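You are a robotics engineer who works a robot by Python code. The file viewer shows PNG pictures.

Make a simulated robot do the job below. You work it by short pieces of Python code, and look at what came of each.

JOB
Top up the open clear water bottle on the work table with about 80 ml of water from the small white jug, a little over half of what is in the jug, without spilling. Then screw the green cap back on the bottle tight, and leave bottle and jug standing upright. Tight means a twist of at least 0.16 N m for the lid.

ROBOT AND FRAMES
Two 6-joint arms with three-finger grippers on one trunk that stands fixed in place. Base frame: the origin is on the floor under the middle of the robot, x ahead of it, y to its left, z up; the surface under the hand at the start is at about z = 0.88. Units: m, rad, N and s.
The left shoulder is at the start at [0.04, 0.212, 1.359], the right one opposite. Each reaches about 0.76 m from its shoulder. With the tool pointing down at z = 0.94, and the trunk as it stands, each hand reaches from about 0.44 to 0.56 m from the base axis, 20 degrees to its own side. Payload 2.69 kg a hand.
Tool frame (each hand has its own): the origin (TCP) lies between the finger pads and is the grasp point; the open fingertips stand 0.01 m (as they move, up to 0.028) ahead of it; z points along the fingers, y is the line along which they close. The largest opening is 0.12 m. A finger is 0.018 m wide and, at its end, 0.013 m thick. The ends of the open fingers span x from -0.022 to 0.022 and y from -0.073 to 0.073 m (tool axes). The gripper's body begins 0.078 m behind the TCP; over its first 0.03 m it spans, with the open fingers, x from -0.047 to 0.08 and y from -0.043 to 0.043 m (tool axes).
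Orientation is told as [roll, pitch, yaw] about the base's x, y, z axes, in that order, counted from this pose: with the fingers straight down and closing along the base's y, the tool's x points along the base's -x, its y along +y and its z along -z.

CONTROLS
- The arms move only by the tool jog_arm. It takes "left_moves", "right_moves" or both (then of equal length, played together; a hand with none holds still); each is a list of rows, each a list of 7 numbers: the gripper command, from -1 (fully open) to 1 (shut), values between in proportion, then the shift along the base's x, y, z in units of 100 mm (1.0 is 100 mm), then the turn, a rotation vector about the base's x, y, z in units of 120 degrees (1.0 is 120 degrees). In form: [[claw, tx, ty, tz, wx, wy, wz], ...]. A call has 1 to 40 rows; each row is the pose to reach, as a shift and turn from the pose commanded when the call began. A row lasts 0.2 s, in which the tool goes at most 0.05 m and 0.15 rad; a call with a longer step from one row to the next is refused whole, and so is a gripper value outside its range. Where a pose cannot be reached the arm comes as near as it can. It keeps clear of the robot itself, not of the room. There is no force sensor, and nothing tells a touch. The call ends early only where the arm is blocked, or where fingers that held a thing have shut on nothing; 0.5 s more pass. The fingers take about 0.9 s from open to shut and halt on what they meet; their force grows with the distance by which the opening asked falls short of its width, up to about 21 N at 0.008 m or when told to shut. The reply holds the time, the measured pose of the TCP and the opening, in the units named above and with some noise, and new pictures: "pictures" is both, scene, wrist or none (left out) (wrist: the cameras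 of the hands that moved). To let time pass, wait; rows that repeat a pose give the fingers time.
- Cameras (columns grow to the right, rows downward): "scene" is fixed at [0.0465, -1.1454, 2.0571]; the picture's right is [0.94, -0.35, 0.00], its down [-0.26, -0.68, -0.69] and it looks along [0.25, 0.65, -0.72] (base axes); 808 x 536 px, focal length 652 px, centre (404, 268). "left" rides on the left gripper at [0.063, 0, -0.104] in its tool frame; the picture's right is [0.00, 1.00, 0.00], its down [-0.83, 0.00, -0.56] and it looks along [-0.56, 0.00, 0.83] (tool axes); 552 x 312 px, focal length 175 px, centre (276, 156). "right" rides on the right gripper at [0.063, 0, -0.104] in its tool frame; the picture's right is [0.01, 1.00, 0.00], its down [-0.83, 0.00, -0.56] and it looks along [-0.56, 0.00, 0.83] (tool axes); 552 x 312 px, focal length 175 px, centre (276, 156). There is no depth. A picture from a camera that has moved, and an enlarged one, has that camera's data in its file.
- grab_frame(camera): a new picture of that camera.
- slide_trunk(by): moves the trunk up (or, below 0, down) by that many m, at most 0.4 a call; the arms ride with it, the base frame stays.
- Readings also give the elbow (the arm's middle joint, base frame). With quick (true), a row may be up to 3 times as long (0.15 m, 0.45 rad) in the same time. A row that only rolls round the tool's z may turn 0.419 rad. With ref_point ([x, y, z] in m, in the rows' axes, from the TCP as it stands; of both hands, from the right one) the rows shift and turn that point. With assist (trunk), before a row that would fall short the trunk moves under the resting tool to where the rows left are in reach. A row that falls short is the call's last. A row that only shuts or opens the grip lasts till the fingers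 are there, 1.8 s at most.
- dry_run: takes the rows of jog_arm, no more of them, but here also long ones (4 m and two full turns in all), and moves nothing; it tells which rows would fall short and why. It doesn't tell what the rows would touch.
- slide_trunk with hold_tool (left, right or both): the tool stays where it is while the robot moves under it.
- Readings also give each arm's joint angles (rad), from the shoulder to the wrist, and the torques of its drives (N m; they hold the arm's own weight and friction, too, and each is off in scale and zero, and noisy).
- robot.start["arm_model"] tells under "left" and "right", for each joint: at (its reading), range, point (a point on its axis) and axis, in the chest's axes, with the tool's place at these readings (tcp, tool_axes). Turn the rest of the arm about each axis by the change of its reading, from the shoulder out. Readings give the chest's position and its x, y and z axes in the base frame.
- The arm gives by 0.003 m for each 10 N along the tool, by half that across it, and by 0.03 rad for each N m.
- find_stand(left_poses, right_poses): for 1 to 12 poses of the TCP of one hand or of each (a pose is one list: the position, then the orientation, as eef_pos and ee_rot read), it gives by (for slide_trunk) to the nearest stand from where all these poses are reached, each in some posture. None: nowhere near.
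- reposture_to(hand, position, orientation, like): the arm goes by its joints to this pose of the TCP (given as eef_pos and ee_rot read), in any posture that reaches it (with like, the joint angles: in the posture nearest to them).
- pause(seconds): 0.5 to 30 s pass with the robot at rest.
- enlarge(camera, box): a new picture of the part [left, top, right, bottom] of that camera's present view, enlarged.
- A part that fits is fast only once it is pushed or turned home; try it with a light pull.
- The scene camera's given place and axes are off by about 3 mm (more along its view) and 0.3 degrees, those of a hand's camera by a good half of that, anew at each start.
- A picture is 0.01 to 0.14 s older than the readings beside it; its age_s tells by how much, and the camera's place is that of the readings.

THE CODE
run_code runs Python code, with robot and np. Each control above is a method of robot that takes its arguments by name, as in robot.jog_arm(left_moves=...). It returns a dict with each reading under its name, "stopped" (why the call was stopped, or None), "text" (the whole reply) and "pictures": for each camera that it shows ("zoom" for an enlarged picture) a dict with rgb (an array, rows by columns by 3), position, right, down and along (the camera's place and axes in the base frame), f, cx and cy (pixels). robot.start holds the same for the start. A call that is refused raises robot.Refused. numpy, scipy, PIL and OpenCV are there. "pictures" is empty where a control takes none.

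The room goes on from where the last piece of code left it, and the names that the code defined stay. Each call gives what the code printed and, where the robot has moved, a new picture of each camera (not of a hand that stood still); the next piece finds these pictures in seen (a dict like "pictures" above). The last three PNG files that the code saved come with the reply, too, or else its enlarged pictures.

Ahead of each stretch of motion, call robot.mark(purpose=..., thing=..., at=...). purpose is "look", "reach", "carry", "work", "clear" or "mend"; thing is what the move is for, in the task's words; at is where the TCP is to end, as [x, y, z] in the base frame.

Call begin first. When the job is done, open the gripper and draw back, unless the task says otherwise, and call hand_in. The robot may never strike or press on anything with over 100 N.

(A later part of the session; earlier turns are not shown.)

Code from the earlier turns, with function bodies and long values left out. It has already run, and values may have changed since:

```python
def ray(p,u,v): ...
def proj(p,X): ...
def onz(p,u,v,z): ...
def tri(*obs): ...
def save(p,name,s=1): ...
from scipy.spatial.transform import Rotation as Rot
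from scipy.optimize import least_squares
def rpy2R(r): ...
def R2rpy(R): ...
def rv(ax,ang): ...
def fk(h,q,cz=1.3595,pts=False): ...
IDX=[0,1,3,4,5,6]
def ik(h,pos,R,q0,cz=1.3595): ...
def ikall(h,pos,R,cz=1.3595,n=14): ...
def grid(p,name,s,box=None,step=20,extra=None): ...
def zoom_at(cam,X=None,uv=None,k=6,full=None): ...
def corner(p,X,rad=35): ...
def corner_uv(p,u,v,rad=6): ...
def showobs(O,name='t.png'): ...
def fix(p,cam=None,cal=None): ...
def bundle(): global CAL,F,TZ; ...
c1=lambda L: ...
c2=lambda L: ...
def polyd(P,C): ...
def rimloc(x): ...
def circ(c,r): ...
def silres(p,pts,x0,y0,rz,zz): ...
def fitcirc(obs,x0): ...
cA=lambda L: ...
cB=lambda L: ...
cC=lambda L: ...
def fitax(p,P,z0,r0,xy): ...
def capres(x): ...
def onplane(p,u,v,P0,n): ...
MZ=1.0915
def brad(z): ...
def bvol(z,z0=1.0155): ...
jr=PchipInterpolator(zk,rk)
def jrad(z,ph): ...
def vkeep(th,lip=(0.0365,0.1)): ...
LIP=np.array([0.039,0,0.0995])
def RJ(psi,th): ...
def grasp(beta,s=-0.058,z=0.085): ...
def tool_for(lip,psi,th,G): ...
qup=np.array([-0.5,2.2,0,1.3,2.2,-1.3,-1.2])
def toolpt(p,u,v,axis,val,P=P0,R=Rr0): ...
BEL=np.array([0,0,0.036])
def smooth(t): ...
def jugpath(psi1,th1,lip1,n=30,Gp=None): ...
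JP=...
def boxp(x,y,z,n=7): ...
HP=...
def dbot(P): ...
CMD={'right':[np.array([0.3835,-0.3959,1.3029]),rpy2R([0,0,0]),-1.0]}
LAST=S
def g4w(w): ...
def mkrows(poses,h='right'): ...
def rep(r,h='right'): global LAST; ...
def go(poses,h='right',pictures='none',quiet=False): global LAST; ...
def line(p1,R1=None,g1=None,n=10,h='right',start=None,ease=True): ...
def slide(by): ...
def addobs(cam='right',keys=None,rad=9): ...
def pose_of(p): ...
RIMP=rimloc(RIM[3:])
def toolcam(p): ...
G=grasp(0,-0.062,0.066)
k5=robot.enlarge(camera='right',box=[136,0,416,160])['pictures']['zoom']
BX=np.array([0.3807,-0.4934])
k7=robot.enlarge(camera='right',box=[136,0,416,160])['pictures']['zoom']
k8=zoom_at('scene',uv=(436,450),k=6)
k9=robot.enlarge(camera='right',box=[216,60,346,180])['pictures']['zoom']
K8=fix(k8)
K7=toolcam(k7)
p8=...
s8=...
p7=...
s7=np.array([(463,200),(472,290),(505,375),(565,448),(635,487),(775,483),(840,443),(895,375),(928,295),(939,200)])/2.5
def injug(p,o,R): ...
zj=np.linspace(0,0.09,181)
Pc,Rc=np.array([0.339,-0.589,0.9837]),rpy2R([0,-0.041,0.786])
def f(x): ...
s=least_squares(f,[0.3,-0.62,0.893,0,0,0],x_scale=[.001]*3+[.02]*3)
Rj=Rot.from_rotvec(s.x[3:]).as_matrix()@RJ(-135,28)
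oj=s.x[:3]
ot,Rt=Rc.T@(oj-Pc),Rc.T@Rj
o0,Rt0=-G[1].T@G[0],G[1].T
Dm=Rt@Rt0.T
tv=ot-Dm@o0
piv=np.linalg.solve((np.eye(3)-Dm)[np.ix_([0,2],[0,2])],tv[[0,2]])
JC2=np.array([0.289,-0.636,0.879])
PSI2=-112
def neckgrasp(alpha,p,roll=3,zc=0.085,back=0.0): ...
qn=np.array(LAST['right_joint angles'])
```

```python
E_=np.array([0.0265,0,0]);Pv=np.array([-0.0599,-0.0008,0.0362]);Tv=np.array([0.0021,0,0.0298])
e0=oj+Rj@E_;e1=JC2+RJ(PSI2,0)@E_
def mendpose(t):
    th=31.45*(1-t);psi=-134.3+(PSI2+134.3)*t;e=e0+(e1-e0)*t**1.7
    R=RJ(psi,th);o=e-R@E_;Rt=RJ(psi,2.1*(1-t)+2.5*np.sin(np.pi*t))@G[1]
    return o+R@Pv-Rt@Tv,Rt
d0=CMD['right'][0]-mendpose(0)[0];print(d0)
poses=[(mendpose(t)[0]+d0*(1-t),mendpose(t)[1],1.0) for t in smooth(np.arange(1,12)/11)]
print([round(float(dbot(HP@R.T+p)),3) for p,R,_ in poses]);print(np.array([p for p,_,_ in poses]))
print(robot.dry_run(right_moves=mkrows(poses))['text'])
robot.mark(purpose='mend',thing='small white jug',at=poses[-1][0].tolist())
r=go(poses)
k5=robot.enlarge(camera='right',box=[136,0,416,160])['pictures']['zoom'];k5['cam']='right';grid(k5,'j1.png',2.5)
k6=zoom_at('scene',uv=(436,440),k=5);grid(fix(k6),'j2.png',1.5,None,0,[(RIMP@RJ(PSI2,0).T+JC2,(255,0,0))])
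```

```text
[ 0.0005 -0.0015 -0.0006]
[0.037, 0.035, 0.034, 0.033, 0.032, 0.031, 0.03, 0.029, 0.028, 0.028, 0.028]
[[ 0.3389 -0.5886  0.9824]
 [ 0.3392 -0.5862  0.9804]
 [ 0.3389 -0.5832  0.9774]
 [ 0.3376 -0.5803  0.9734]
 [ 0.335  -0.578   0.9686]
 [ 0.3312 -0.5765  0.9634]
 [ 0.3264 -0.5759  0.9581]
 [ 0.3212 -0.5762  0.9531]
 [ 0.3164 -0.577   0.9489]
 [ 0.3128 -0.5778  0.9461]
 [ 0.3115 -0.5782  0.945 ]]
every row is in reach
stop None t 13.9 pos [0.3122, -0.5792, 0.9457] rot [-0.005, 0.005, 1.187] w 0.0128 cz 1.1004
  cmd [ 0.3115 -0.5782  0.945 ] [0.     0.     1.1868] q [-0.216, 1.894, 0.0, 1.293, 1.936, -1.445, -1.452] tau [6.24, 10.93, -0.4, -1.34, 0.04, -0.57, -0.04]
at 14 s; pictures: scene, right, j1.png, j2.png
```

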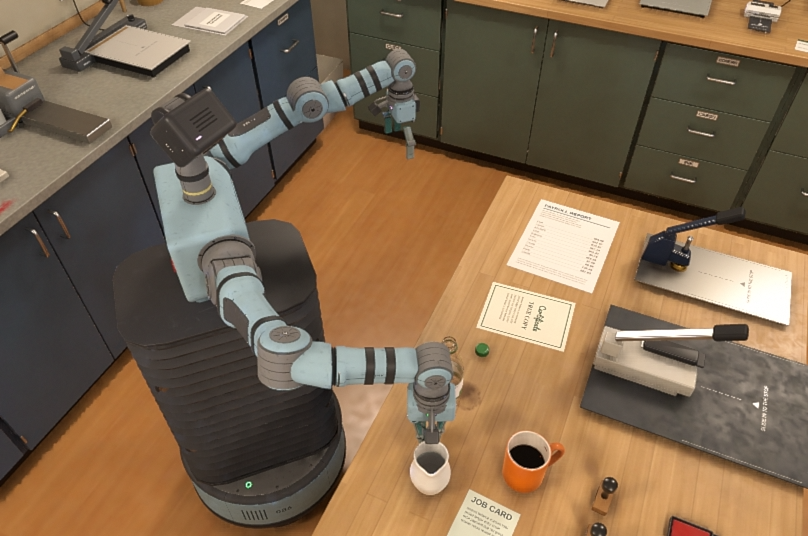

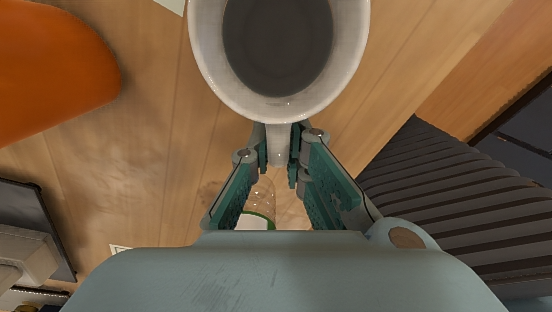

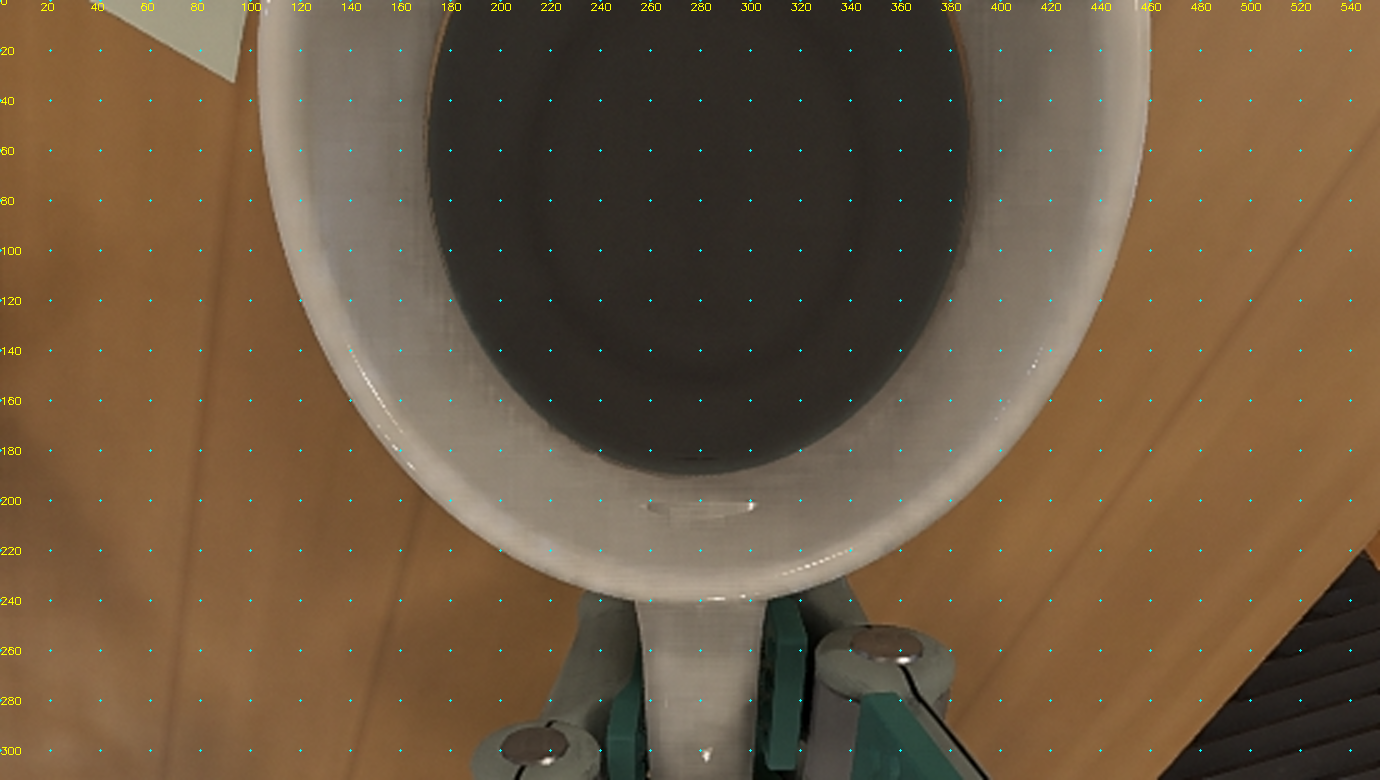

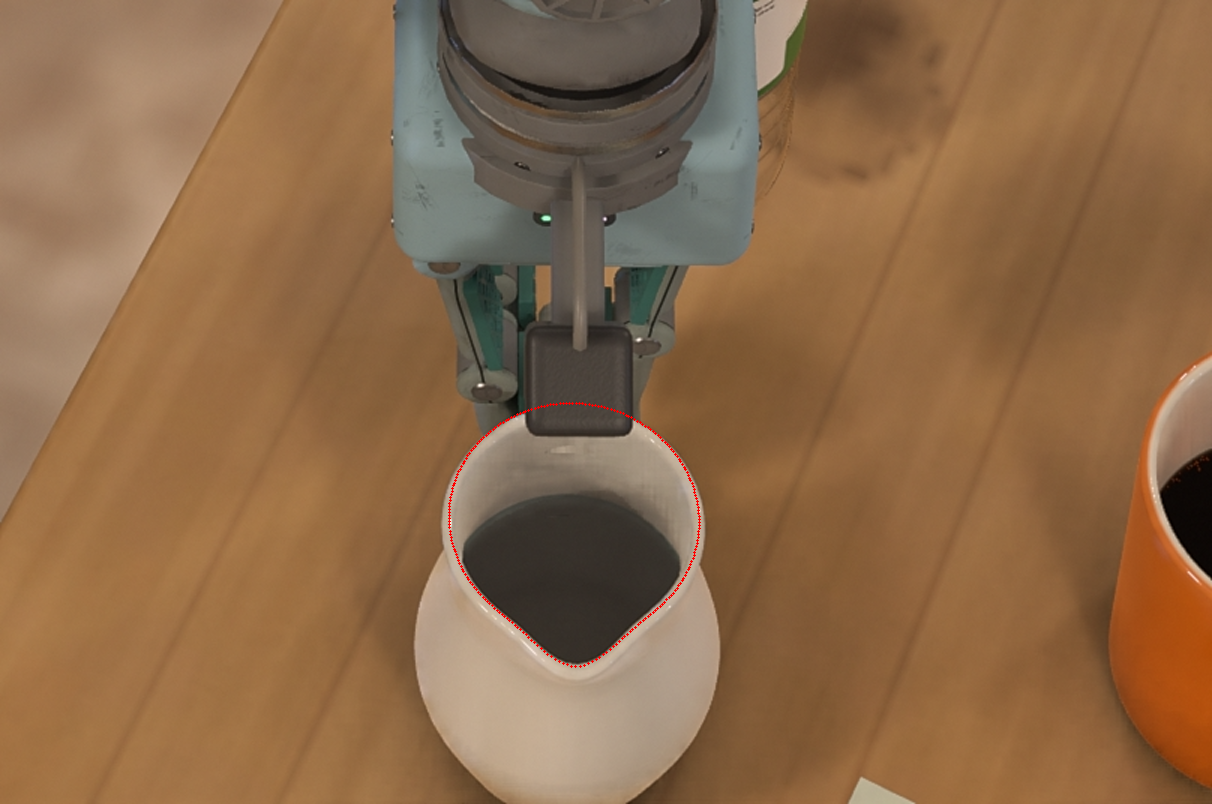

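```python
from scipy.spatial import cKDTree
JC=np.array([0.2888,-0.6368,0.879]);JY=np.radians(PSI2);RJ0=RJ(PSI2,0)
hl=np.array([(-0.03,0.080),(-0.05,0.084),(-0.062,0.080),(-0.069,0.068),(-0.069,0.052),(-0.060,0.036),(-0.046,0.028),(-0.036,0.027)])
hl=np.vstack([np.linspace(hl[i],hl[i+1],6) for i in range(len(hl)-1)])
JP=np.vstack([JP[:51*73],[[s_+a_,n_,z_+b_] for s_,z_ in hl for n_ in (-0.007,0,0.007) for a_,b_ in ((.004,0),(-.004,0),(0,.004),(0,-.004))]])
JT=cKDTree(JP@RJ0.T+JC)
def handpts(w):
    a_=np.arcsin((w/2-0.017)/0.06);zt=0.028-0.06*(1-np.cos(a_));P=[]
    for sg,xh in ((1,0.022),(-1,0.009)):
        P.append(boxp((-xh,xh),(sg*w/2,sg*(w/2+0.015)),(zt-0.06,zt),9))
        for t in np.linspace(0,1,8): P.append(boxp((-xh,xh),(0,sg*0.018),(0,0.001),4)+[0,sg*(w/2*(1-t)+0.017*t),(zt-0.06)*(1-t)-0.088*t])
    return np.vstack(P+[HP[343:]])
G2=neckgrasp(24,40,3.5,0.085,0.006)
PG2=JC+RJ0@G2[0];RG2=RJ0@G2[1]
p0,Ra,_=CMD['right'];w_=Rot.from_matrix(RG2@Ra.T).as_rotvec()
mid=(p0+PG2)/2+[0,0,0.025]+RJ0@[-0.012,-0.004,0]
ts=smooth(np.arange(1,12)/11)
reg=[((1-t)**2*p0+2*t*(1-t)*mid+t*t*PG2,Rot.from_rotvec(w_*t).as_matrix()@Ra,g4w(min(0.098,0.06+0.02*i))) for i,t in enumerate(ts)]
for cz in (1.19,1.22):
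    q=np.array(LAST['right_joint angles'])
    for p,R,g_ in reg:
        H_=handpts((1-g_)*0.06)@R.T+p;q,e=ik('right',p,R,q,cz)
        print(p,round(JT.query(H_)[0].min(),4),round(dbot(H_),4),q[IDX].round(2),round(e,4))
qg=q
def jugpath(psi1,th1,lip1,n,Gp,c2=(0.44,-0.60)):
    b0=JC+BEL;b1=np.array(lip1)+RJ(psi1,th1)@(BEL-LIP)
    ctrl=[b0,b0+[-0.005,-0.02,0.15],np.array([*c2,b1[2]+0.01]),b1]
    out=[]
    for t in smooth(np.arange(1,n+1)/n):
        bb=(1-t)**3*ctrl[0]+3*t*(1-t)**2*ctrl[1]+3*t*t*(1-t)*ctrl[2]+t**3*ctrl[3]
        psi=np.degrees(JY)+(psi1-np.degrees(JY))*smooth((t-0.15)/0.85);th=th1*np.sin(np.pi/2*np.clip((t-0.06)/0.7,0,1))**1.2
        R=RJ(psi,th);o=bb-R@BEL
        out.append((o+R@Gp[0],R@Gp[1],o,R))
    return out
for psi in (-160,-175):
    sd=np.array([np.cos(np.radians(psi)),np.sin(np.radians(psi)),0]);L1=np.array([*BX,MZ+0.018])-0.007*sd
    path=jugpath(psi,40,L1,16,G2,(0.46,-0.60))
    path+=[(*tool_for(L1-[0,0,0.01],psi,th,G2),L1-[0,0,0.01]-RJ(psi,th)@LIP,RJ(psi,th)) for th in (52,62,72)]
    q=qg;print(psi)
    for p,R,o,Rj in path:
        q,e=ik('right',p,R,q,1.22);print('  ',p,q[IDX].round(2),round(e,4),round(dbot(JP@Rj.T+o),3),round(dbot(handpts(0.064)@R.T+p),3))
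```

```text
[ 0.311  -0.5789  0.9467] 0.0126 0.0269 [-0.47  1.85  1.33  1.93 -1.18 -1.44] 0.0
[ 0.3096 -0.5809  0.951 ] 0.0167 0.0248 [-0.43  1.84  1.38  1.83 -1.2  -1.39] 0.0
[ 0.3076 -0.5843  0.9566] 0.0222 0.0214 [-0.37  1.82  1.45  1.69 -1.25 -1.33] 0.0
[ 0.305  -0.5891  0.9624] 0.0196 0.0162 [-0.33  1.8   1.54  1.54 -1.3  -1.27] 0.0
[ 0.3021 -0.5953  0.9671] 0.0169 0.0098 [-0.3   1.78  1.62  1.38 -1.36 -1.22] 0.0
[ 0.299  -0.6027  0.9702] 0.0144 0.0108 [-0.29  1.75  1.7   1.22 -1.42 -1.19] 0.0
[ 0.296  -0.6107  0.9715] 0.013 0.0127 [-0.29  1.71  1.76  1.07 -1.48 -1.17] 0.0
[ 0.2932 -0.6186  0.9711] 0.0136 0.014 [-0.3   1.67  1.81  0.92 -1.53 -1.17] 0.0
[ 0.291  -0.6255  0.9698] 0.015 0.0157 [-0.31  1.63  1.84  0.79 -1.57 -1.18] 0.0
[ 0.2894 -0.6304  0.9685] 0.0162 0.0186 [-0.32  1.6   1.86  0.71 -1.59 -1.2 ] 0.0
[ 0.2889 -0.6322  0.9678] 0.016 0.0193 [-0.33  1.59  1.86  0.68 -1.6  -1.2 ] 0.0
[ 0.311  -0.5789  0.9467] 0.0126 0.0269 [-0.63  1.88  1.31  2.02 -1.04 -1.47] 0.0
[ 0.3096 -0.5809  0.951 ] 0.0167 0.0248 [-0.58  1.87  1.37  1.9  -1.06 -1.4 ] 0.0
[ 0.3076 -0.5843  0.9566] 0.0222 0.0214 [-0.53  1.85  1.44  1.74 -1.1  -1.32] 0.0
[ 0.305  -0.5891  0.9624] 0.0196 0.0162 [-0.48  1.84  1.52  1.57 -1.15 -1.24] 0.0
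[ 0.3021 -0.5953  0.9671] 0.0169 0.0098 [-0.46  1.82  1.61  1.41 -1.2  -1.17] 0.0
[ 0.299  -0.6027  0.9702] 0.0144 0.0108 [-0.47  1.82  1.68  1.25 -1.25 -1.1 ] 0.0
[ 0.296  -0.6107  0.9715] 0.013 0.0127 [-0.5   1.81  1.74  1.11 -1.29 -1.05] 0.0
[ 0.2932 -0.6186  0.9711] 0.0136 0.014 [-0.55  1.82  1.78  0.98 -1.32 -1.  ] 0.0
[ 0.291  -0.6255  0.9698] 0.015 0.0157 [-0.61  1.83  1.81  0.88 -1.33 -0.95] 0.0
[ 0.2894 -0.6304  0.9685] 0.0162 0.0186 [-0.65  1.84  1.82  0.82 -1.34 -0.91] 0.0
[ 0.2889 -0.6322  0.9678] 0.016 0.0193 [-0.67  1.84  1.82  0.8  -1.34 -0.9 ] 0.0
-160
   [ 0.2888 -0.6328  0.9729] [-0.63  1.82  1.83  0.79 -1.37 -0.94] 0.0 0.065 0.021
   [ 0.2892 -0.6344  0.9865] [-0.5   1.73  1.84  0.76 -1.46 -1.05] 0.0 0.066 0.024
   [ 0.2912 -0.6372  1.0065] [-0.26  1.57  1.83  0.7  -1.61 -1.27] 0.0029 0.066 0.032
   [ 0.2962 -0.6414  1.0299] [-0.13  1.57  1.76  0.79 -1.63 -1.38] 0.0083 0.065 0.035
   [ 0.3057 -0.6442  1.0537] [ 0.02  1.57  1.68  0.9  -1.65 -1.49] 0.0061 0.064 0.048
   [ 0.3194 -0.6439  1.0754] [-0.09  1.78  1.57  1.2  -1.46 -1.43] 0.0 0.064 0.066
   [ 0.3363 -0.6386  1.0935] [-0.27  1.98  1.42  1.54 -1.29 -1.41] 0.0 0.061 0.081
   [ 0.3548 -0.6271  1.1075] [-0.38  2.11  1.29  1.8  -1.22 -1.38] 0.0 0.051 0.087
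   [ 0.3734 -0.6092  1.1175] [-0.47  2.21  1.21  1.98 -1.2  -1.29] 0.0 0.041 0.073
   [ 0.3907 -0.5862  1.1243] [-0.53  2.3   1.19  2.1  -1.2  -1.15] 0.0 0.03 0.043
   [ 0.4055 -0.5605  1.1285] [-0.58  2.39  1.18  2.19 -1.21 -1.02] 0.0 0.022 0.016
   [ 0.416  -0.5348  1.1306] [-0.62  2.46  1.19  2.25 -1.21 -0.9 ] 0.0 0.017 0.002
   [ 0.4219 -0.5115  1.1308] [-0.63  2.52  1.23  2.29 -1.21 -0.81] 0.0 0.015 0.004
   [ 0.4242 -0.4927  1.1302] [-0.62  2.56  1.28  2.31 -1.2  -0.75] 0.0 0.014 0.008
   [ 0.4245 -0.4802  1.1295] [-0.6   2.57  1.33  2.3  -1.18 -0.71] 0.0045 0.015 0.012
   [ 0.4243 -0.4758  1.1292] [-0.58  2.57  1.36  2.3  -1.17 -0.69] 0.0064 0.015 0.013
   [ 0.4196 -0.4775  1.1271] [-0.43  2.44  1.53  2.17 -1.02 -0.56] 0.0 0.007 0.009
   [ 0.4146 -0.4793  1.1327] [-0.25  2.27  1.67  1.99 -0.97 -0.44] 0.0 0.008 0.01
   [ 0.4088 -0.4814  1.1374] [-0.01  2.01  1.8   1.74 -1.03 -0.32] 0.0 0.007 0.011
-175
   [ 0.2888 -0.6328  0.9729] [-0.63  1.82  1.83  0.79 -1.37 -0.94] 0.0 0.065 0.021
   [ 0.2892 -0.6344  0.9865] [-0.5   1.73  1.84  0.76 -1.46 -1.05] 0.0 0.066 0.024
   [ 0.2912 -0.6373  1.0065] [-0.26  1.57  1.83  0.7  -1.61 -1.27] 0.0029 0.066 0.032
   [ 0.2962 -0.6414  1.0299] [-0.13  1.57  1.76  0.79 -1.63 -1.38] 0.0083 0.065 0.035
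   [ 0.3057 -0.6444  1.0537] [ 0.02  1.57  1.68  0.9  -1.65 -1.49] 0.0055 0.064 0.048
   [ 0.3193 -0.6444  1.0754] [-0.14  1.82  1.56  1.24 -1.43 -1.4 ] 0.0 0.064 0.067
   [ 0.3357 -0.6393  1.0935] [-0.31  2.01  1.39  1.58 -1.28 -1.36] 0.0 0.064 0.082
   [ 0.3537 -0.6278  1.1075] [-0.43  2.14  1.25  1.84 -1.23 -1.3 ] 0.0 0.054 0.084
   [ 0.3721 -0.6101  1.1175] [-0.52  2.24  1.16  2.02 -1.23 -1.18] 0.0 0.046 0.069
   [ 0.3897 -0.5877  1.1243] [-0.6   2.33  1.11  2.15 -1.25 -1.02] 0.0 0.037 0.039
   [ 0.4053 -0.5633  1.1285] [-0.67  2.42  1.07  2.25 -1.27 -0.87] 0.0 0.029 0.018
   [ 0.4169 -0.5396  1.1306] [-0.71  2.5   1.04  2.33 -1.3  -0.76] 0.0 0.024 0.006
   [ 0.4237 -0.5187  1.1308] [-0.73  2.55  1.06  2.37 -1.32 -0.67] 0.0 0.02 0.006
   [ 0.4267 -0.5022  1.1302] [-0.71  2.57  1.12  2.38 -1.3  -0.6 ] 0.0045 0.017 0.009
   [ 0.4274 -0.4915  1.1295] [-0.68  2.57  1.18  2.38 -1.27 -0.56] 0.0092 0.015 0.012
   [ 0.4274 -0.4877  1.1292] [-0.67  2.57  1.2   2.37 -1.26 -0.55] 0.0107 0.015 0.013
   [ 0.4224 -0.4881  1.1271] [-0.51  2.48  1.43  2.22 -1.08 -0.36] 0.0 0.007 0.009
   [ 0.4171 -0.4886  1.1327] [-0.32  2.34  1.63  2.   -0.98 -0.18] 0.0 0.008 0.01
   [ 0.4109 -0.4891  1.1374] [-0.11  2.13  1.8   1.71 -0.99  0.01] 0.0 0.007 0.011
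at 14 s; pictures: none, as the robot has not moved
```

```python
def jugpath(psi1,th1,lip1,n,Gp,c2=(0.46,-0.60)):
    b0=JC+BEL;b1=np.array(lip1)+RJ(psi1,th1)@(BEL-LIP)
    ctrl=[b0,b0+[0.04,-0.01,0.15],np.array([*c2,b1[2]+0.02]),b1]
    out=[]
    for t in smooth(np.arange(1,n+1)/n):
        bb=(1-t)**3*ctrl[0]+3*t*(1-t)**2*ctrl[1]+3*t*t*(1-t)*ctrl[2]+t**3*ctrl[3]
        psi=np.degrees(JY)+(psi1-np.degrees(JY))*smooth((t-0.15)/0.85);th=th1*np.sin(np.pi/2*np.clip((t-0.04)/0.8,0,1))**1.1
        R=RJ(psi,th);o=bb-R@BEL
        out.append((o+R@Gp[0],R@Gp[1],o,R))
    return out
for al,pp,psi in ((22,44,-150),(22,44,-160)):
    G2=neckgrasp(al,pp,3.5,0.085,0.004)
    sd=np.array([np.cos(np.radians(psi)),np.sin(np.radians(psi)),0]);nd=np.cross([0,0,1],sd);L1=np.array([*BX,MZ+0.028])-0.005*sd+0.008*nd
    path=jugpath(psi,42,L1,14,G2,(0.45,-0.60));L2=np.array([*BX,MZ+0.009])-0.003*sd
    path+=[(*tool_for(L2,psi,th,G2),L2-RJ(psi,th)@LIP,RJ(psi,th)) for th in (46,52,62,72)]
    q=qg;print(psi)
    for p,R,o,Rj in path:
        q,e=ik('right',p,R,q,1.22);print('  ',p,q[IDX].round(2),round(e,4),round(dbot(JP@Rj.T+o),3),round(dbot(handpts(0.064)@R.T+p),3))
```

```text
-150
   [ 0.2908 -0.6343  0.9733] [-0.61  1.84  1.77  0.9  -1.32 -0.99] 0.0 0.064 0.018
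   [ 0.296  -0.6358  0.9909] [-0.51  1.8   1.76  0.92 -1.37 -1.08] 0.0 0.062 0.02
   [ 0.3044 -0.6395  1.0159] [-0.29  1.71  1.72  0.96 -1.45 -1.27] 0.0 0.058 0.023
   [ 0.3169 -0.6424  1.0443] [-0.22  1.77  1.62  1.14 -1.41 -1.39] 0.0 0.055 0.041
   [ 0.3329 -0.6424  1.0721] [-0.29  1.94  1.46  1.44 -1.27 -1.47] 0.0 0.057 0.066
   [ 0.3508 -0.6371  1.0965] [-0.39  2.08  1.28  1.76 -1.21 -1.55] 0.0 0.057 0.086
   [ 0.3689 -0.6248  1.1157] [-0.48  2.17  1.13  2.01 -1.21 -1.57] 0.0 0.05 0.096
   [ 0.3856 -0.6053  1.1294] [-0.52  2.24  1.07  2.17 -1.22 -1.49] 0.0 0.04 0.07
   [ 0.3998 -0.58    1.1378] [-0.53  2.3   1.09  2.24 -1.22 -1.33] 0.0 0.028 0.039
   [ 0.4107 -0.5516  1.1418] [-0.52  2.36  1.16  2.27 -1.21 -1.17] 0.0 0.02 0.015
   [ 0.4178 -0.5237  1.1427] [-0.52  2.41  1.24  2.29 -1.18 -1.04] 0.0 0.016 0.014
   [ 0.4211 -0.4999  1.1414] [-0.51  2.46  1.31  2.3  -1.16 -0.94] 0.0 0.017 0.016
   [ 0.4221 -0.4836  1.1395] [-0.5   2.49  1.37  2.31 -1.14 -0.88] 0.0 0.02 0.017
   [ 0.4222 -0.4776  1.1387] [-0.5   2.5   1.39  2.31 -1.13 -0.87] 0.0 0.022 0.017
   [ 0.4152 -0.4724  1.1224] [-0.43  2.42  1.52  2.23 -1.04 -0.78] 0.0 0.006 0.008
   [ 0.4131 -0.4736  1.1262] [-0.34  2.33  1.58  2.16 -1.01 -0.74] 0.0 0.008 0.008
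   [ 0.4088 -0.4761  1.1318] [-0.15  2.13  1.67  2.01 -1.   -0.68] 0.0 0.009 0.009
   [ 0.4037 -0.4791  1.1366] [ 0.18  1.79  1.74  1.75 -1.18 -0.6 ] 0.0 0.008 0.01
-160
   [ 0.2908 -0.6343  0.9733] [-0.61  1.84  1.77  0.9  -1.32 -0.99] 0.0 0.064 0.018
   [ 0.296  -0.6358  0.9909] [-0.51  1.8   1.76  0.92 -1.37 -1.08] 0.0 0.062 0.02
   [ 0.3044 -0.6395  1.0159] [-0.29  1.71  1.72  0.96 -1.45 -1.27] 0.0 0.058 0.023
   [ 0.3169 -0.6425  1.0443] [-0.22  1.78  1.62  1.14 -1.4  -1.39] 0.0 0.055 0.041
   [ 0.3328 -0.6426  1.0721] [-0.3   1.95  1.46  1.45 -1.27 -1.46] 0.0 0.057 0.067
   [ 0.3505 -0.6374  1.0965] [-0.41  2.09  1.27  1.77 -1.21 -1.52] 0.0 0.058 0.086
   [ 0.3682 -0.6253  1.1157] [-0.5   2.19  1.11  2.03 -1.22 -1.51] 0.0 0.052 0.095
   [ 0.3847 -0.6061  1.1294] [-0.55  2.26  1.05  2.18 -1.24 -1.4 ] 0.0 0.044 0.067
   [ 0.3991 -0.5813  1.1378] [-0.56  2.32  1.07  2.25 -1.24 -1.22] 0.0 0.033 0.037
   [ 0.4105 -0.5539  1.1418] [-0.56  2.38  1.12  2.29 -1.23 -1.04] 0.0 0.025 0.017
   [ 0.4184 -0.5275  1.1427] [-0.56  2.44  1.18  2.32 -1.22 -0.9 ] 0.0 0.021 0.015
   [ 0.4225 -0.5055  1.1414] [-0.56  2.48  1.24  2.33 -1.2  -0.81] 0.0 0.02 0.016
   [ 0.424  -0.4905  1.1395] [-0.55  2.51  1.29  2.34 -1.18 -0.76] 0.0 0.021 0.017
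   [ 0.4243 -0.4851  1.1387] [-0.55  2.52  1.31  2.34 -1.17 -0.74] 0.0 0.022 0.017
   [ 0.4184 -0.4787  1.1224] [-0.48  2.45  1.46  2.26 -1.07 -0.64] 0.0 0.006 0.008
   [ 0.416  -0.4796  1.1262] [-0.38  2.36  1.55  2.17 -1.02 -0.58] 0.0 0.008 0.008
   [ 0.4113 -0.4813  1.1318] [-0.18  2.17  1.68  1.98 -0.99 -0.47] 0.0 0.009 0.009
   [ 0.4058 -0.4833  1.1366] [ 0.12  1.85  1.79  1.69 -1.13 -0.36] 0.0 0.008 0.01
at 14 s; pictures: none, as the robot has not moved
```

```python
G2=neckgrasp(22,44,3.5,0.085,0.004)
PG2=JC+RJ0@G2[0];RG2=RJ0@G2[1]
robot.mark(purpose='mend',thing='small white jug',at=PG2.tolist())
p0,Ra,_=CMD['right']
r=go([(p0,Ra,g4w(0.05))])
r=robot.slide_trunk(by=0.12,hold_tool='right');rep(r)
w_=Rot.from_matrix(RG2@Ra.T).as_rotvec()
mid=(p0+PG2)/2+[0,0,0.025]+RJ0@[-0.004,-0.004,0]
ts=smooth(np.arange(1,13)/12)
reg=[((1-t)**2*p0+2*t*(1-t)*mid+t*t*PG2,Rot.from_rotvec(w_*t**1.2).as_matrix()@Ra,g4w(min(0.098,0.075+0.02*i) if i<9 else 0.098-0.004*(i-8))) for i,t in enumerate(ts)]
cl=np.array([(JT.query(handpts((1-g_)*0.06)@R.T+p)[0].min(),dbot(handpts((1-g_)*0.06)@R.T+p)) for p,R,g_ in reg]);print(cl.T)
print(robot.dry_run(right_moves=mkrows(reg))['text'])
k6=zoom_at('scene',uv=(436,440),k=5);grid(fix(k6),'j2.png',1.5,None,0,[(RIMP@RJ0.T+JC,(255,0,0))])
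```

```text
stop None t 14.9 pos [0.3108, -0.5789, 0.9447] rot [0.005, 0.003, 1.189] w 0.0496 cz 1.1003
  cmd [ 0.3115 -0.5782  0.945 ] [0.     0.     1.1868] q [-0.236, 1.902, 0.0, 1.286, 1.95, -1.44, -1.459] tau [7.16, 12.03, -0.36, -1.47, 0.01, -0.13, -0.04]
stop None t 17.7 pos [0.3108, -0.5787, 0.9446] rot [0.007, 0.003, 1.189] w 0.0496 cz 1.2195
  cmd [ 0.3115 -0.5782  0.945 ] [0.     0.     1.1868] q [-0.648, 1.89, 0.0, 1.293, 2.059, -1.038, -1.492] tau [8.02, 9.57, -0.45, -2.06, -0.09, -0.11, -0.04]
[[0.0179 0.0239 0.023  0.0206 0.0184 0.0168 0.0147 0.0144 0.015  0.0137
  0.0118 0.0095]
 [0.0283 0.0295 0.0297 0.0291 0.0265 0.02   0.0145 0.0135 0.0173 0.0171
  0.0173 0.0174]]
every row is in reach
at 18 s; pictures: scene, right, left, j2.png
```

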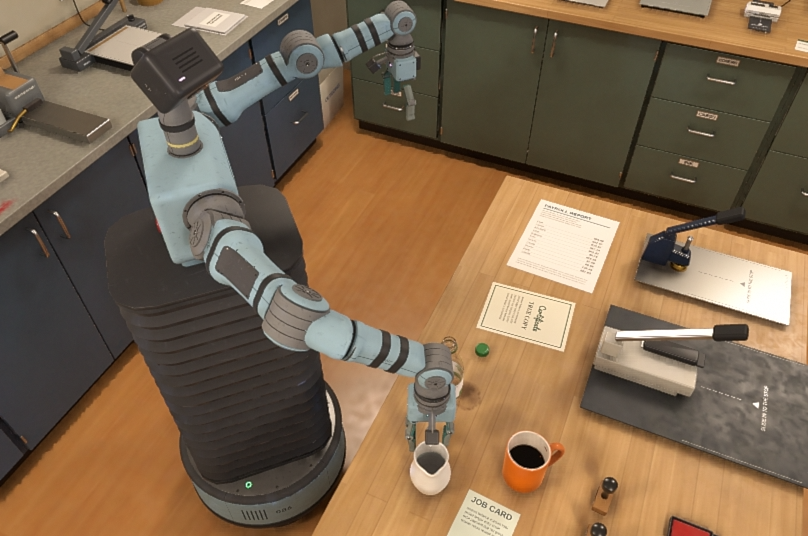

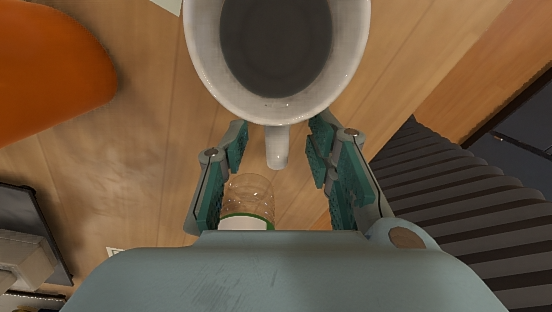

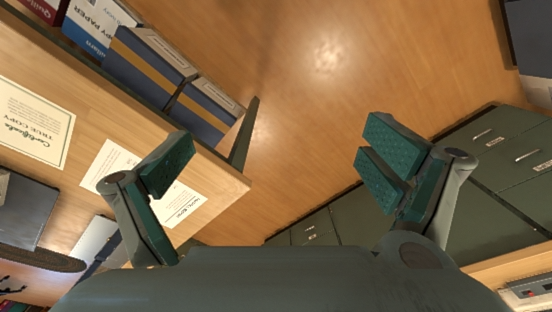

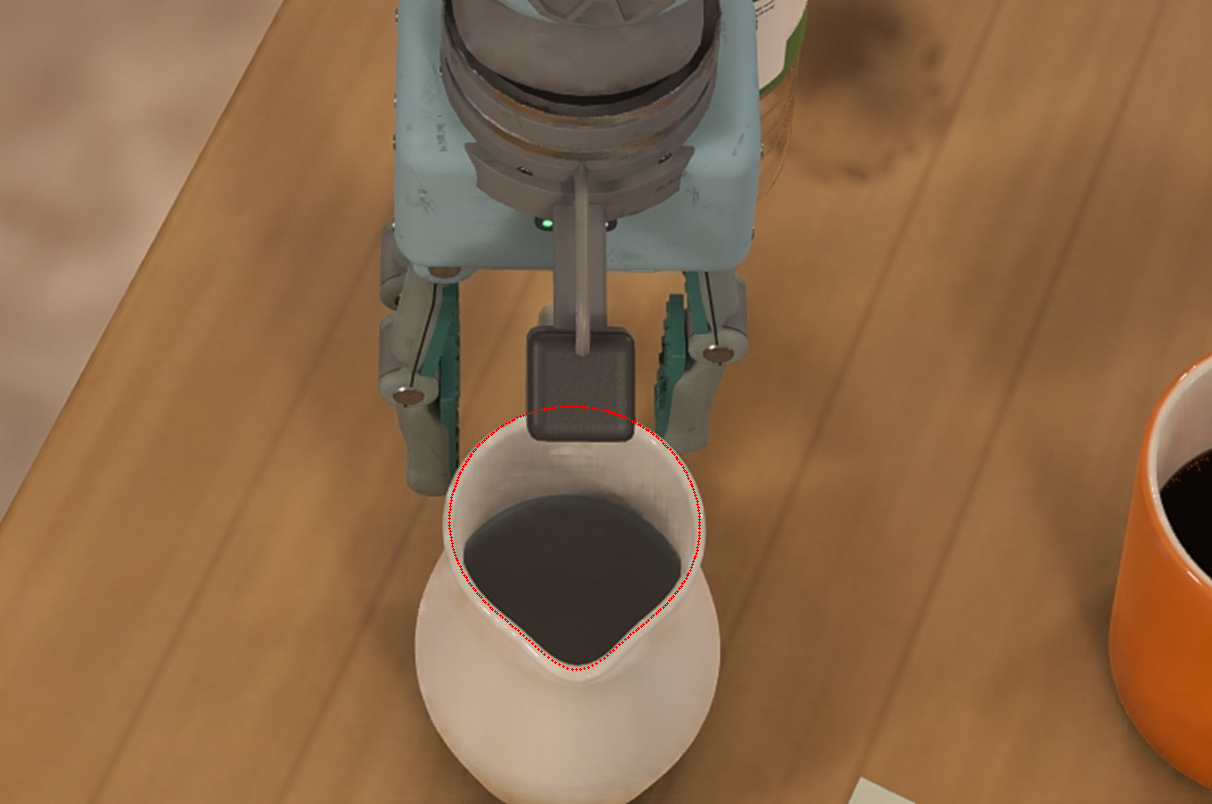

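```python
r=go(reg+[(PG2,RG2,1.0)])
m1=robot.enlarge(camera='right',box=[146,50,406,200])['pictures']['zoom'];m1['cam']='right'
def jug_in_tool(Gp): return -Gp[1].T@Gp[0],Gp[1].T
ot,Rt=jug_in_tool(G2)
grid(toolcam(m1),'j1.png',2.5,None,20,[(RIMP@Rt.T+ot,(255,0,0))])
k6=zoom_at('scene',uv=(436,440),k=5);grid(fix(k6),'j2.png',1.5,None,0,[(RIMP@RJ0.T+JC,(255,0,0))])
```

```text
stop None t 21.5 pos [0.2884, -0.6349, 0.967] rot [0.088, 0.802, 1.637] w 0.0646 cz 1.219
  cmd [ 0.289  -0.6339  0.9668] [0.0878 0.8009 1.6339] q [-0.627, 1.831, 0.0, 1.77, 0.888, -1.309, -0.979] tau [6.29, 9.17, -0.48, -1.39, -0.57, -0.7, -0.03]
at 22 s; pictures: scene, right, j1.png, j2.png
```

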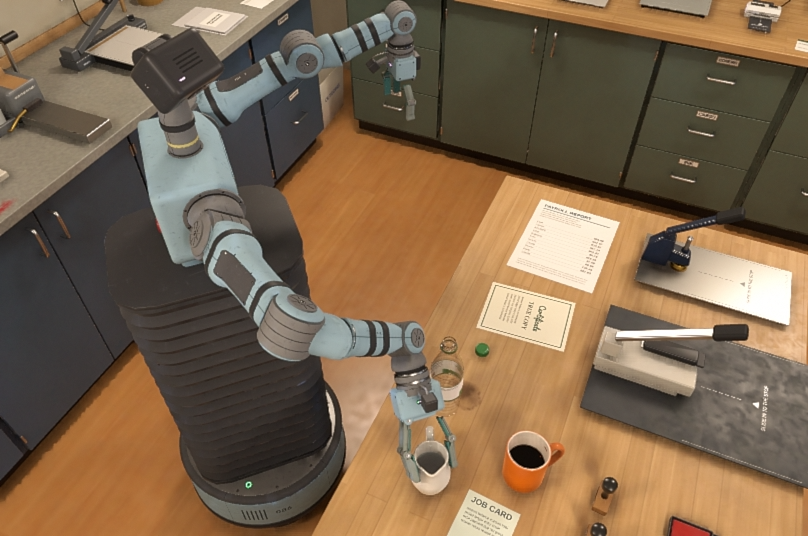

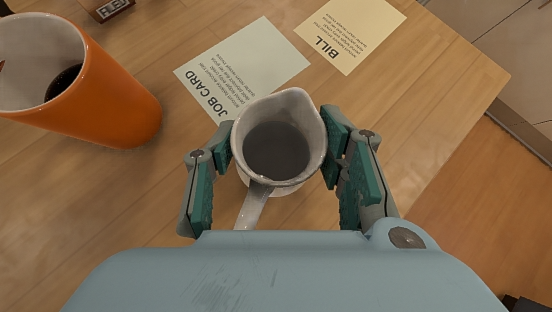

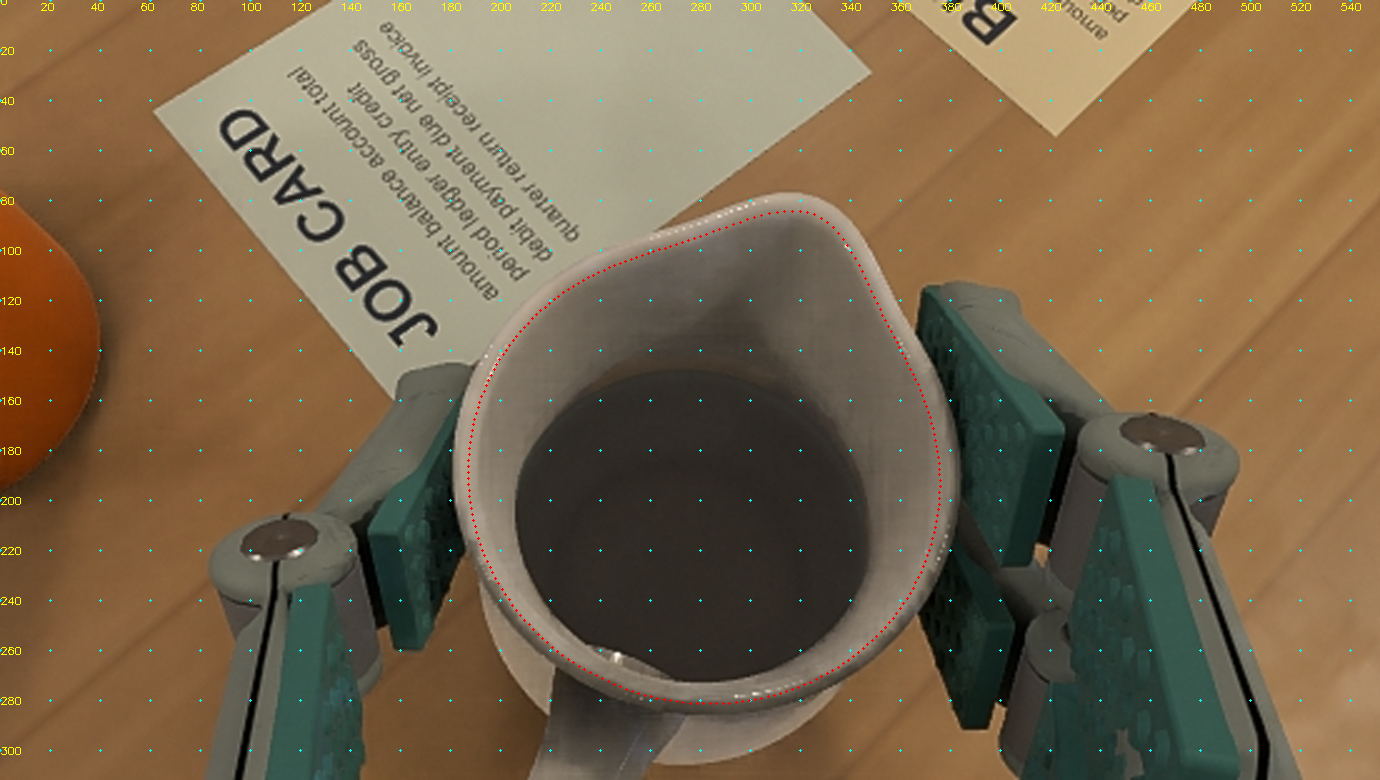

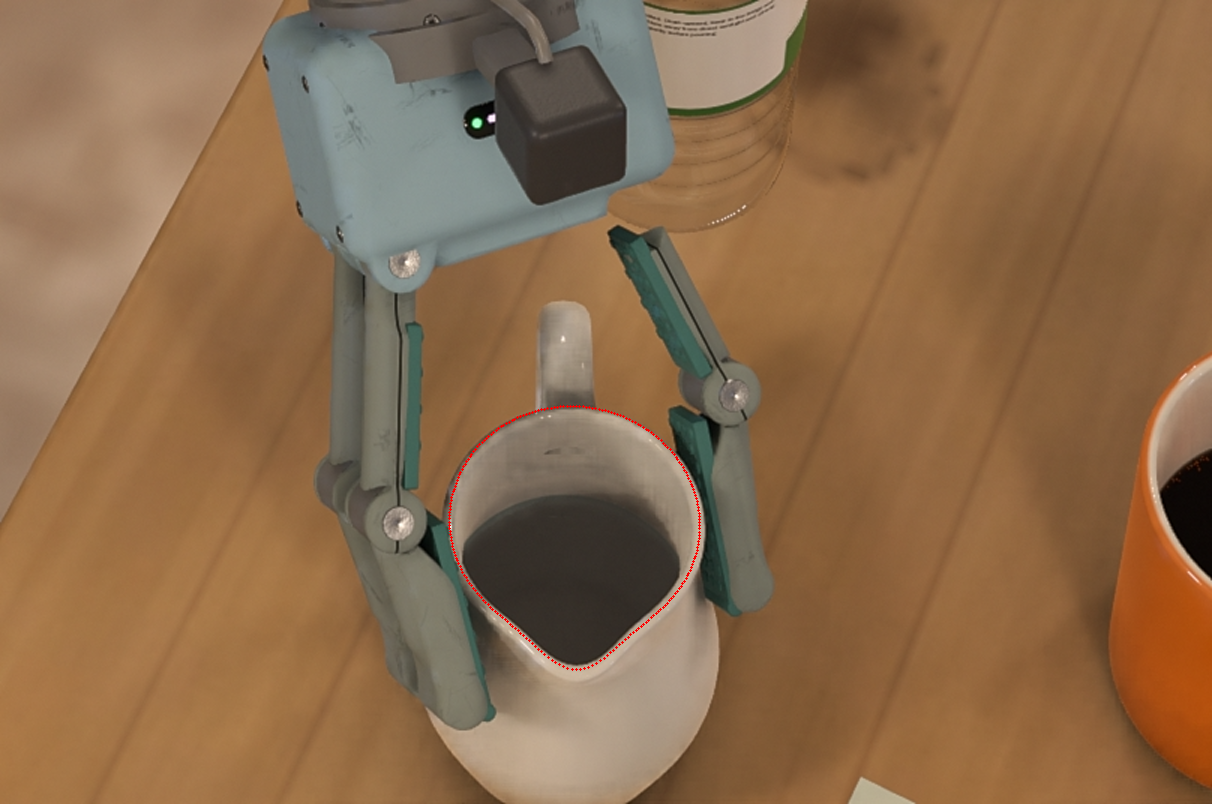

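```python
PSI=-160;sd=np.array([np.cos(np.radians(PSI)),np.sin(np.radians(PSI)),0]);nd=np.cross([0,0,1],sd)
L1=np.array([*BX,MZ+0.028])-0.005*sd+0.008*nd
path=jugpath(PSI,42,L1,24,G2,(0.45,-0.60));poses=[(p,R,1.0) for p,R,o,Rj in path]
print([round(float(np.degrees(np.arccos(Rj[2,2])))) for p,R,o,Rj in path])
print(robot.dry_run(right_moves=mkrows(poses))['text'])
robot.mark(purpose='carry',thing='small white jug',at=poses[-1][0].tolist())
r=go(poses[:5])
def handview(name='j1.png',ex=[]):
    m=robot.enlarge(camera='right',box=[146,50,406,200])['pictures']['zoom'];m['cam']='right'
    grid(toolcam(m),name,2.5,None,20,[(RIMP@Rt.T+ot,(255,0,0))]+ex);return m
m2=handview()
```

```text
[0, 0, 0, 2, 5, 8, 12, 16, 20, 25, 29, 32, 35, 38, 40, 41, 42, 42, 42, 42, 42, 42, 42, 42]
every row is in reach
stop None t 23.8 pos [0.3016, -0.6386, 1.0132] rot [0.04, 0.722, 1.598] w 0.0646 cz 1.218
  cmd [ 0.3036 -0.6392  1.0137] [0.0388 0.7236 1.6   ] q [-0.237, 1.656, 0.0, 1.737, 0.908, -1.517, -1.3] tau [7.71, 13.3, -0.39, -0.25, -1.53, -0.59, -0.05]
at 24 s; pictures: scene, right, j1.png
```

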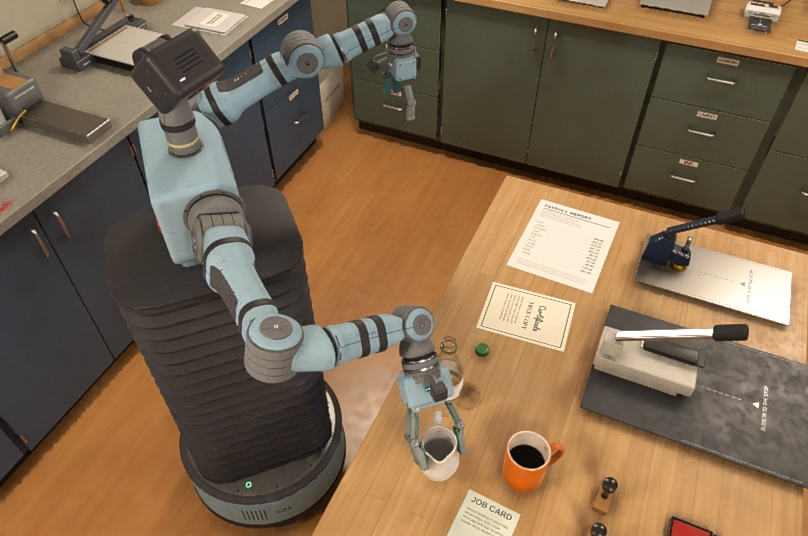

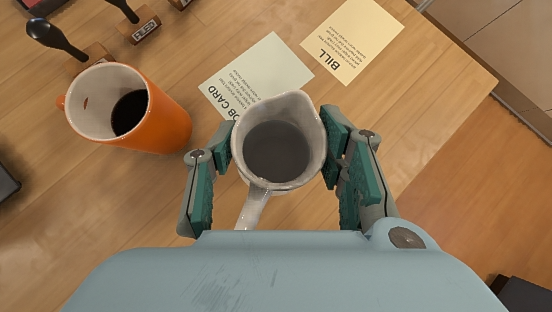

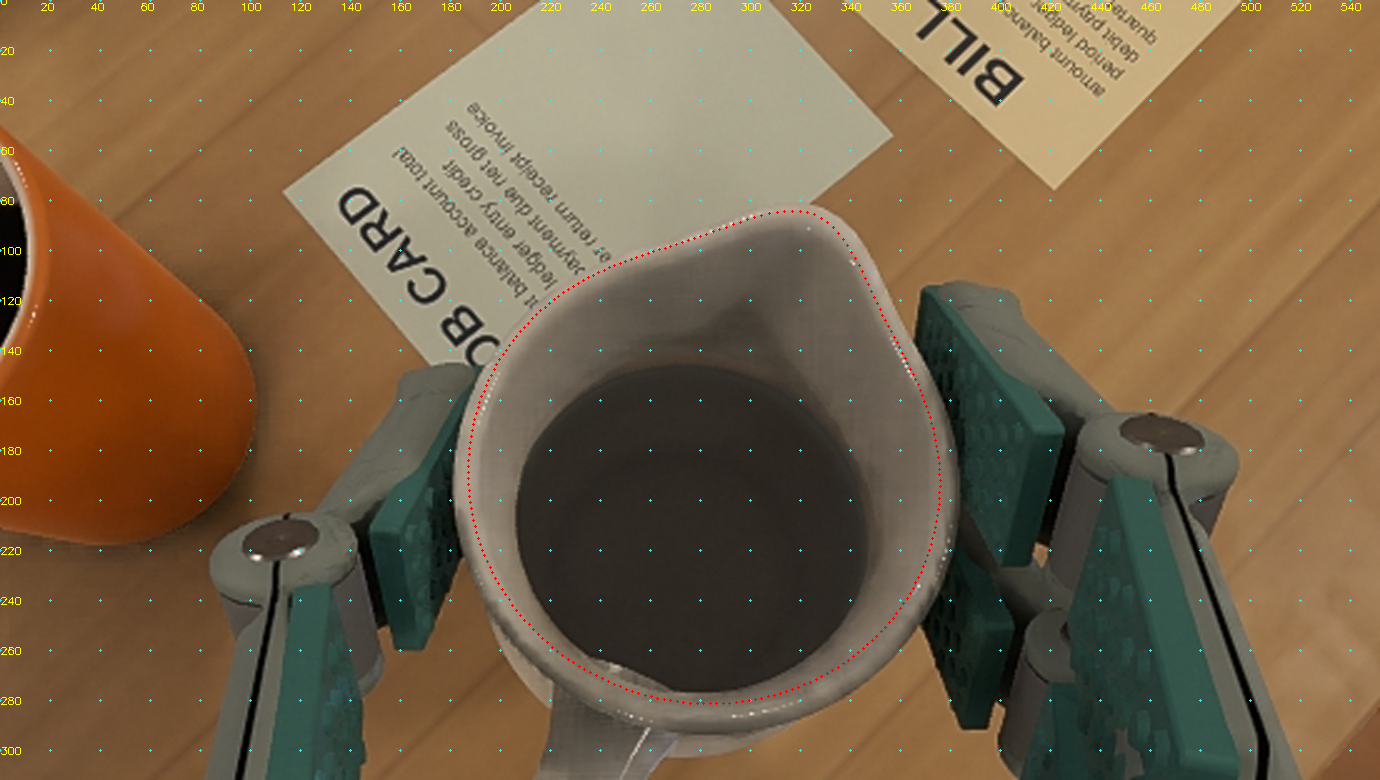

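```python
import time
time.sleep(1.5)
r=robot.pause(seconds=1.0);rep(r)
m3=handview()
d=np.abs(np.array(m3['rgb']).astype(int)-np.array(m2['rgb'])).sum(-1);save(np.clip(d*3,0,255),'j2.png',2)
n1=robot.enlarge(camera='right',box=[290,95,382,195])['pictures']['zoom'];n2=robot.enlarge(camera='right',box=[180,95,272,195])['pictures']['zoom']
save(np.hstack([np.array(n2['rgb'])[:,130:420],np.array(n1['rgb'])[:,130:420]]),'j3.png',2.5)
```

```text
stop None t 24.8 pos [0.3015, -0.6387, 1.0132] rot [0.039, 0.725, 1.596] w 0.0646 cz 1.218
  cmd [ 0.3036 -0.6392  1.0137] [0.0388 0.7236 1.6   ] q [-0.237, 1.656, 0.0, 1.737, 0.906, -1.517, -1.299] tau [7.61, 13.51, -0.4, -0.56, -1.44, -0.59, -0.09]
at 25 s; pictures: scene, j1.png, j2.png, j3.png
```

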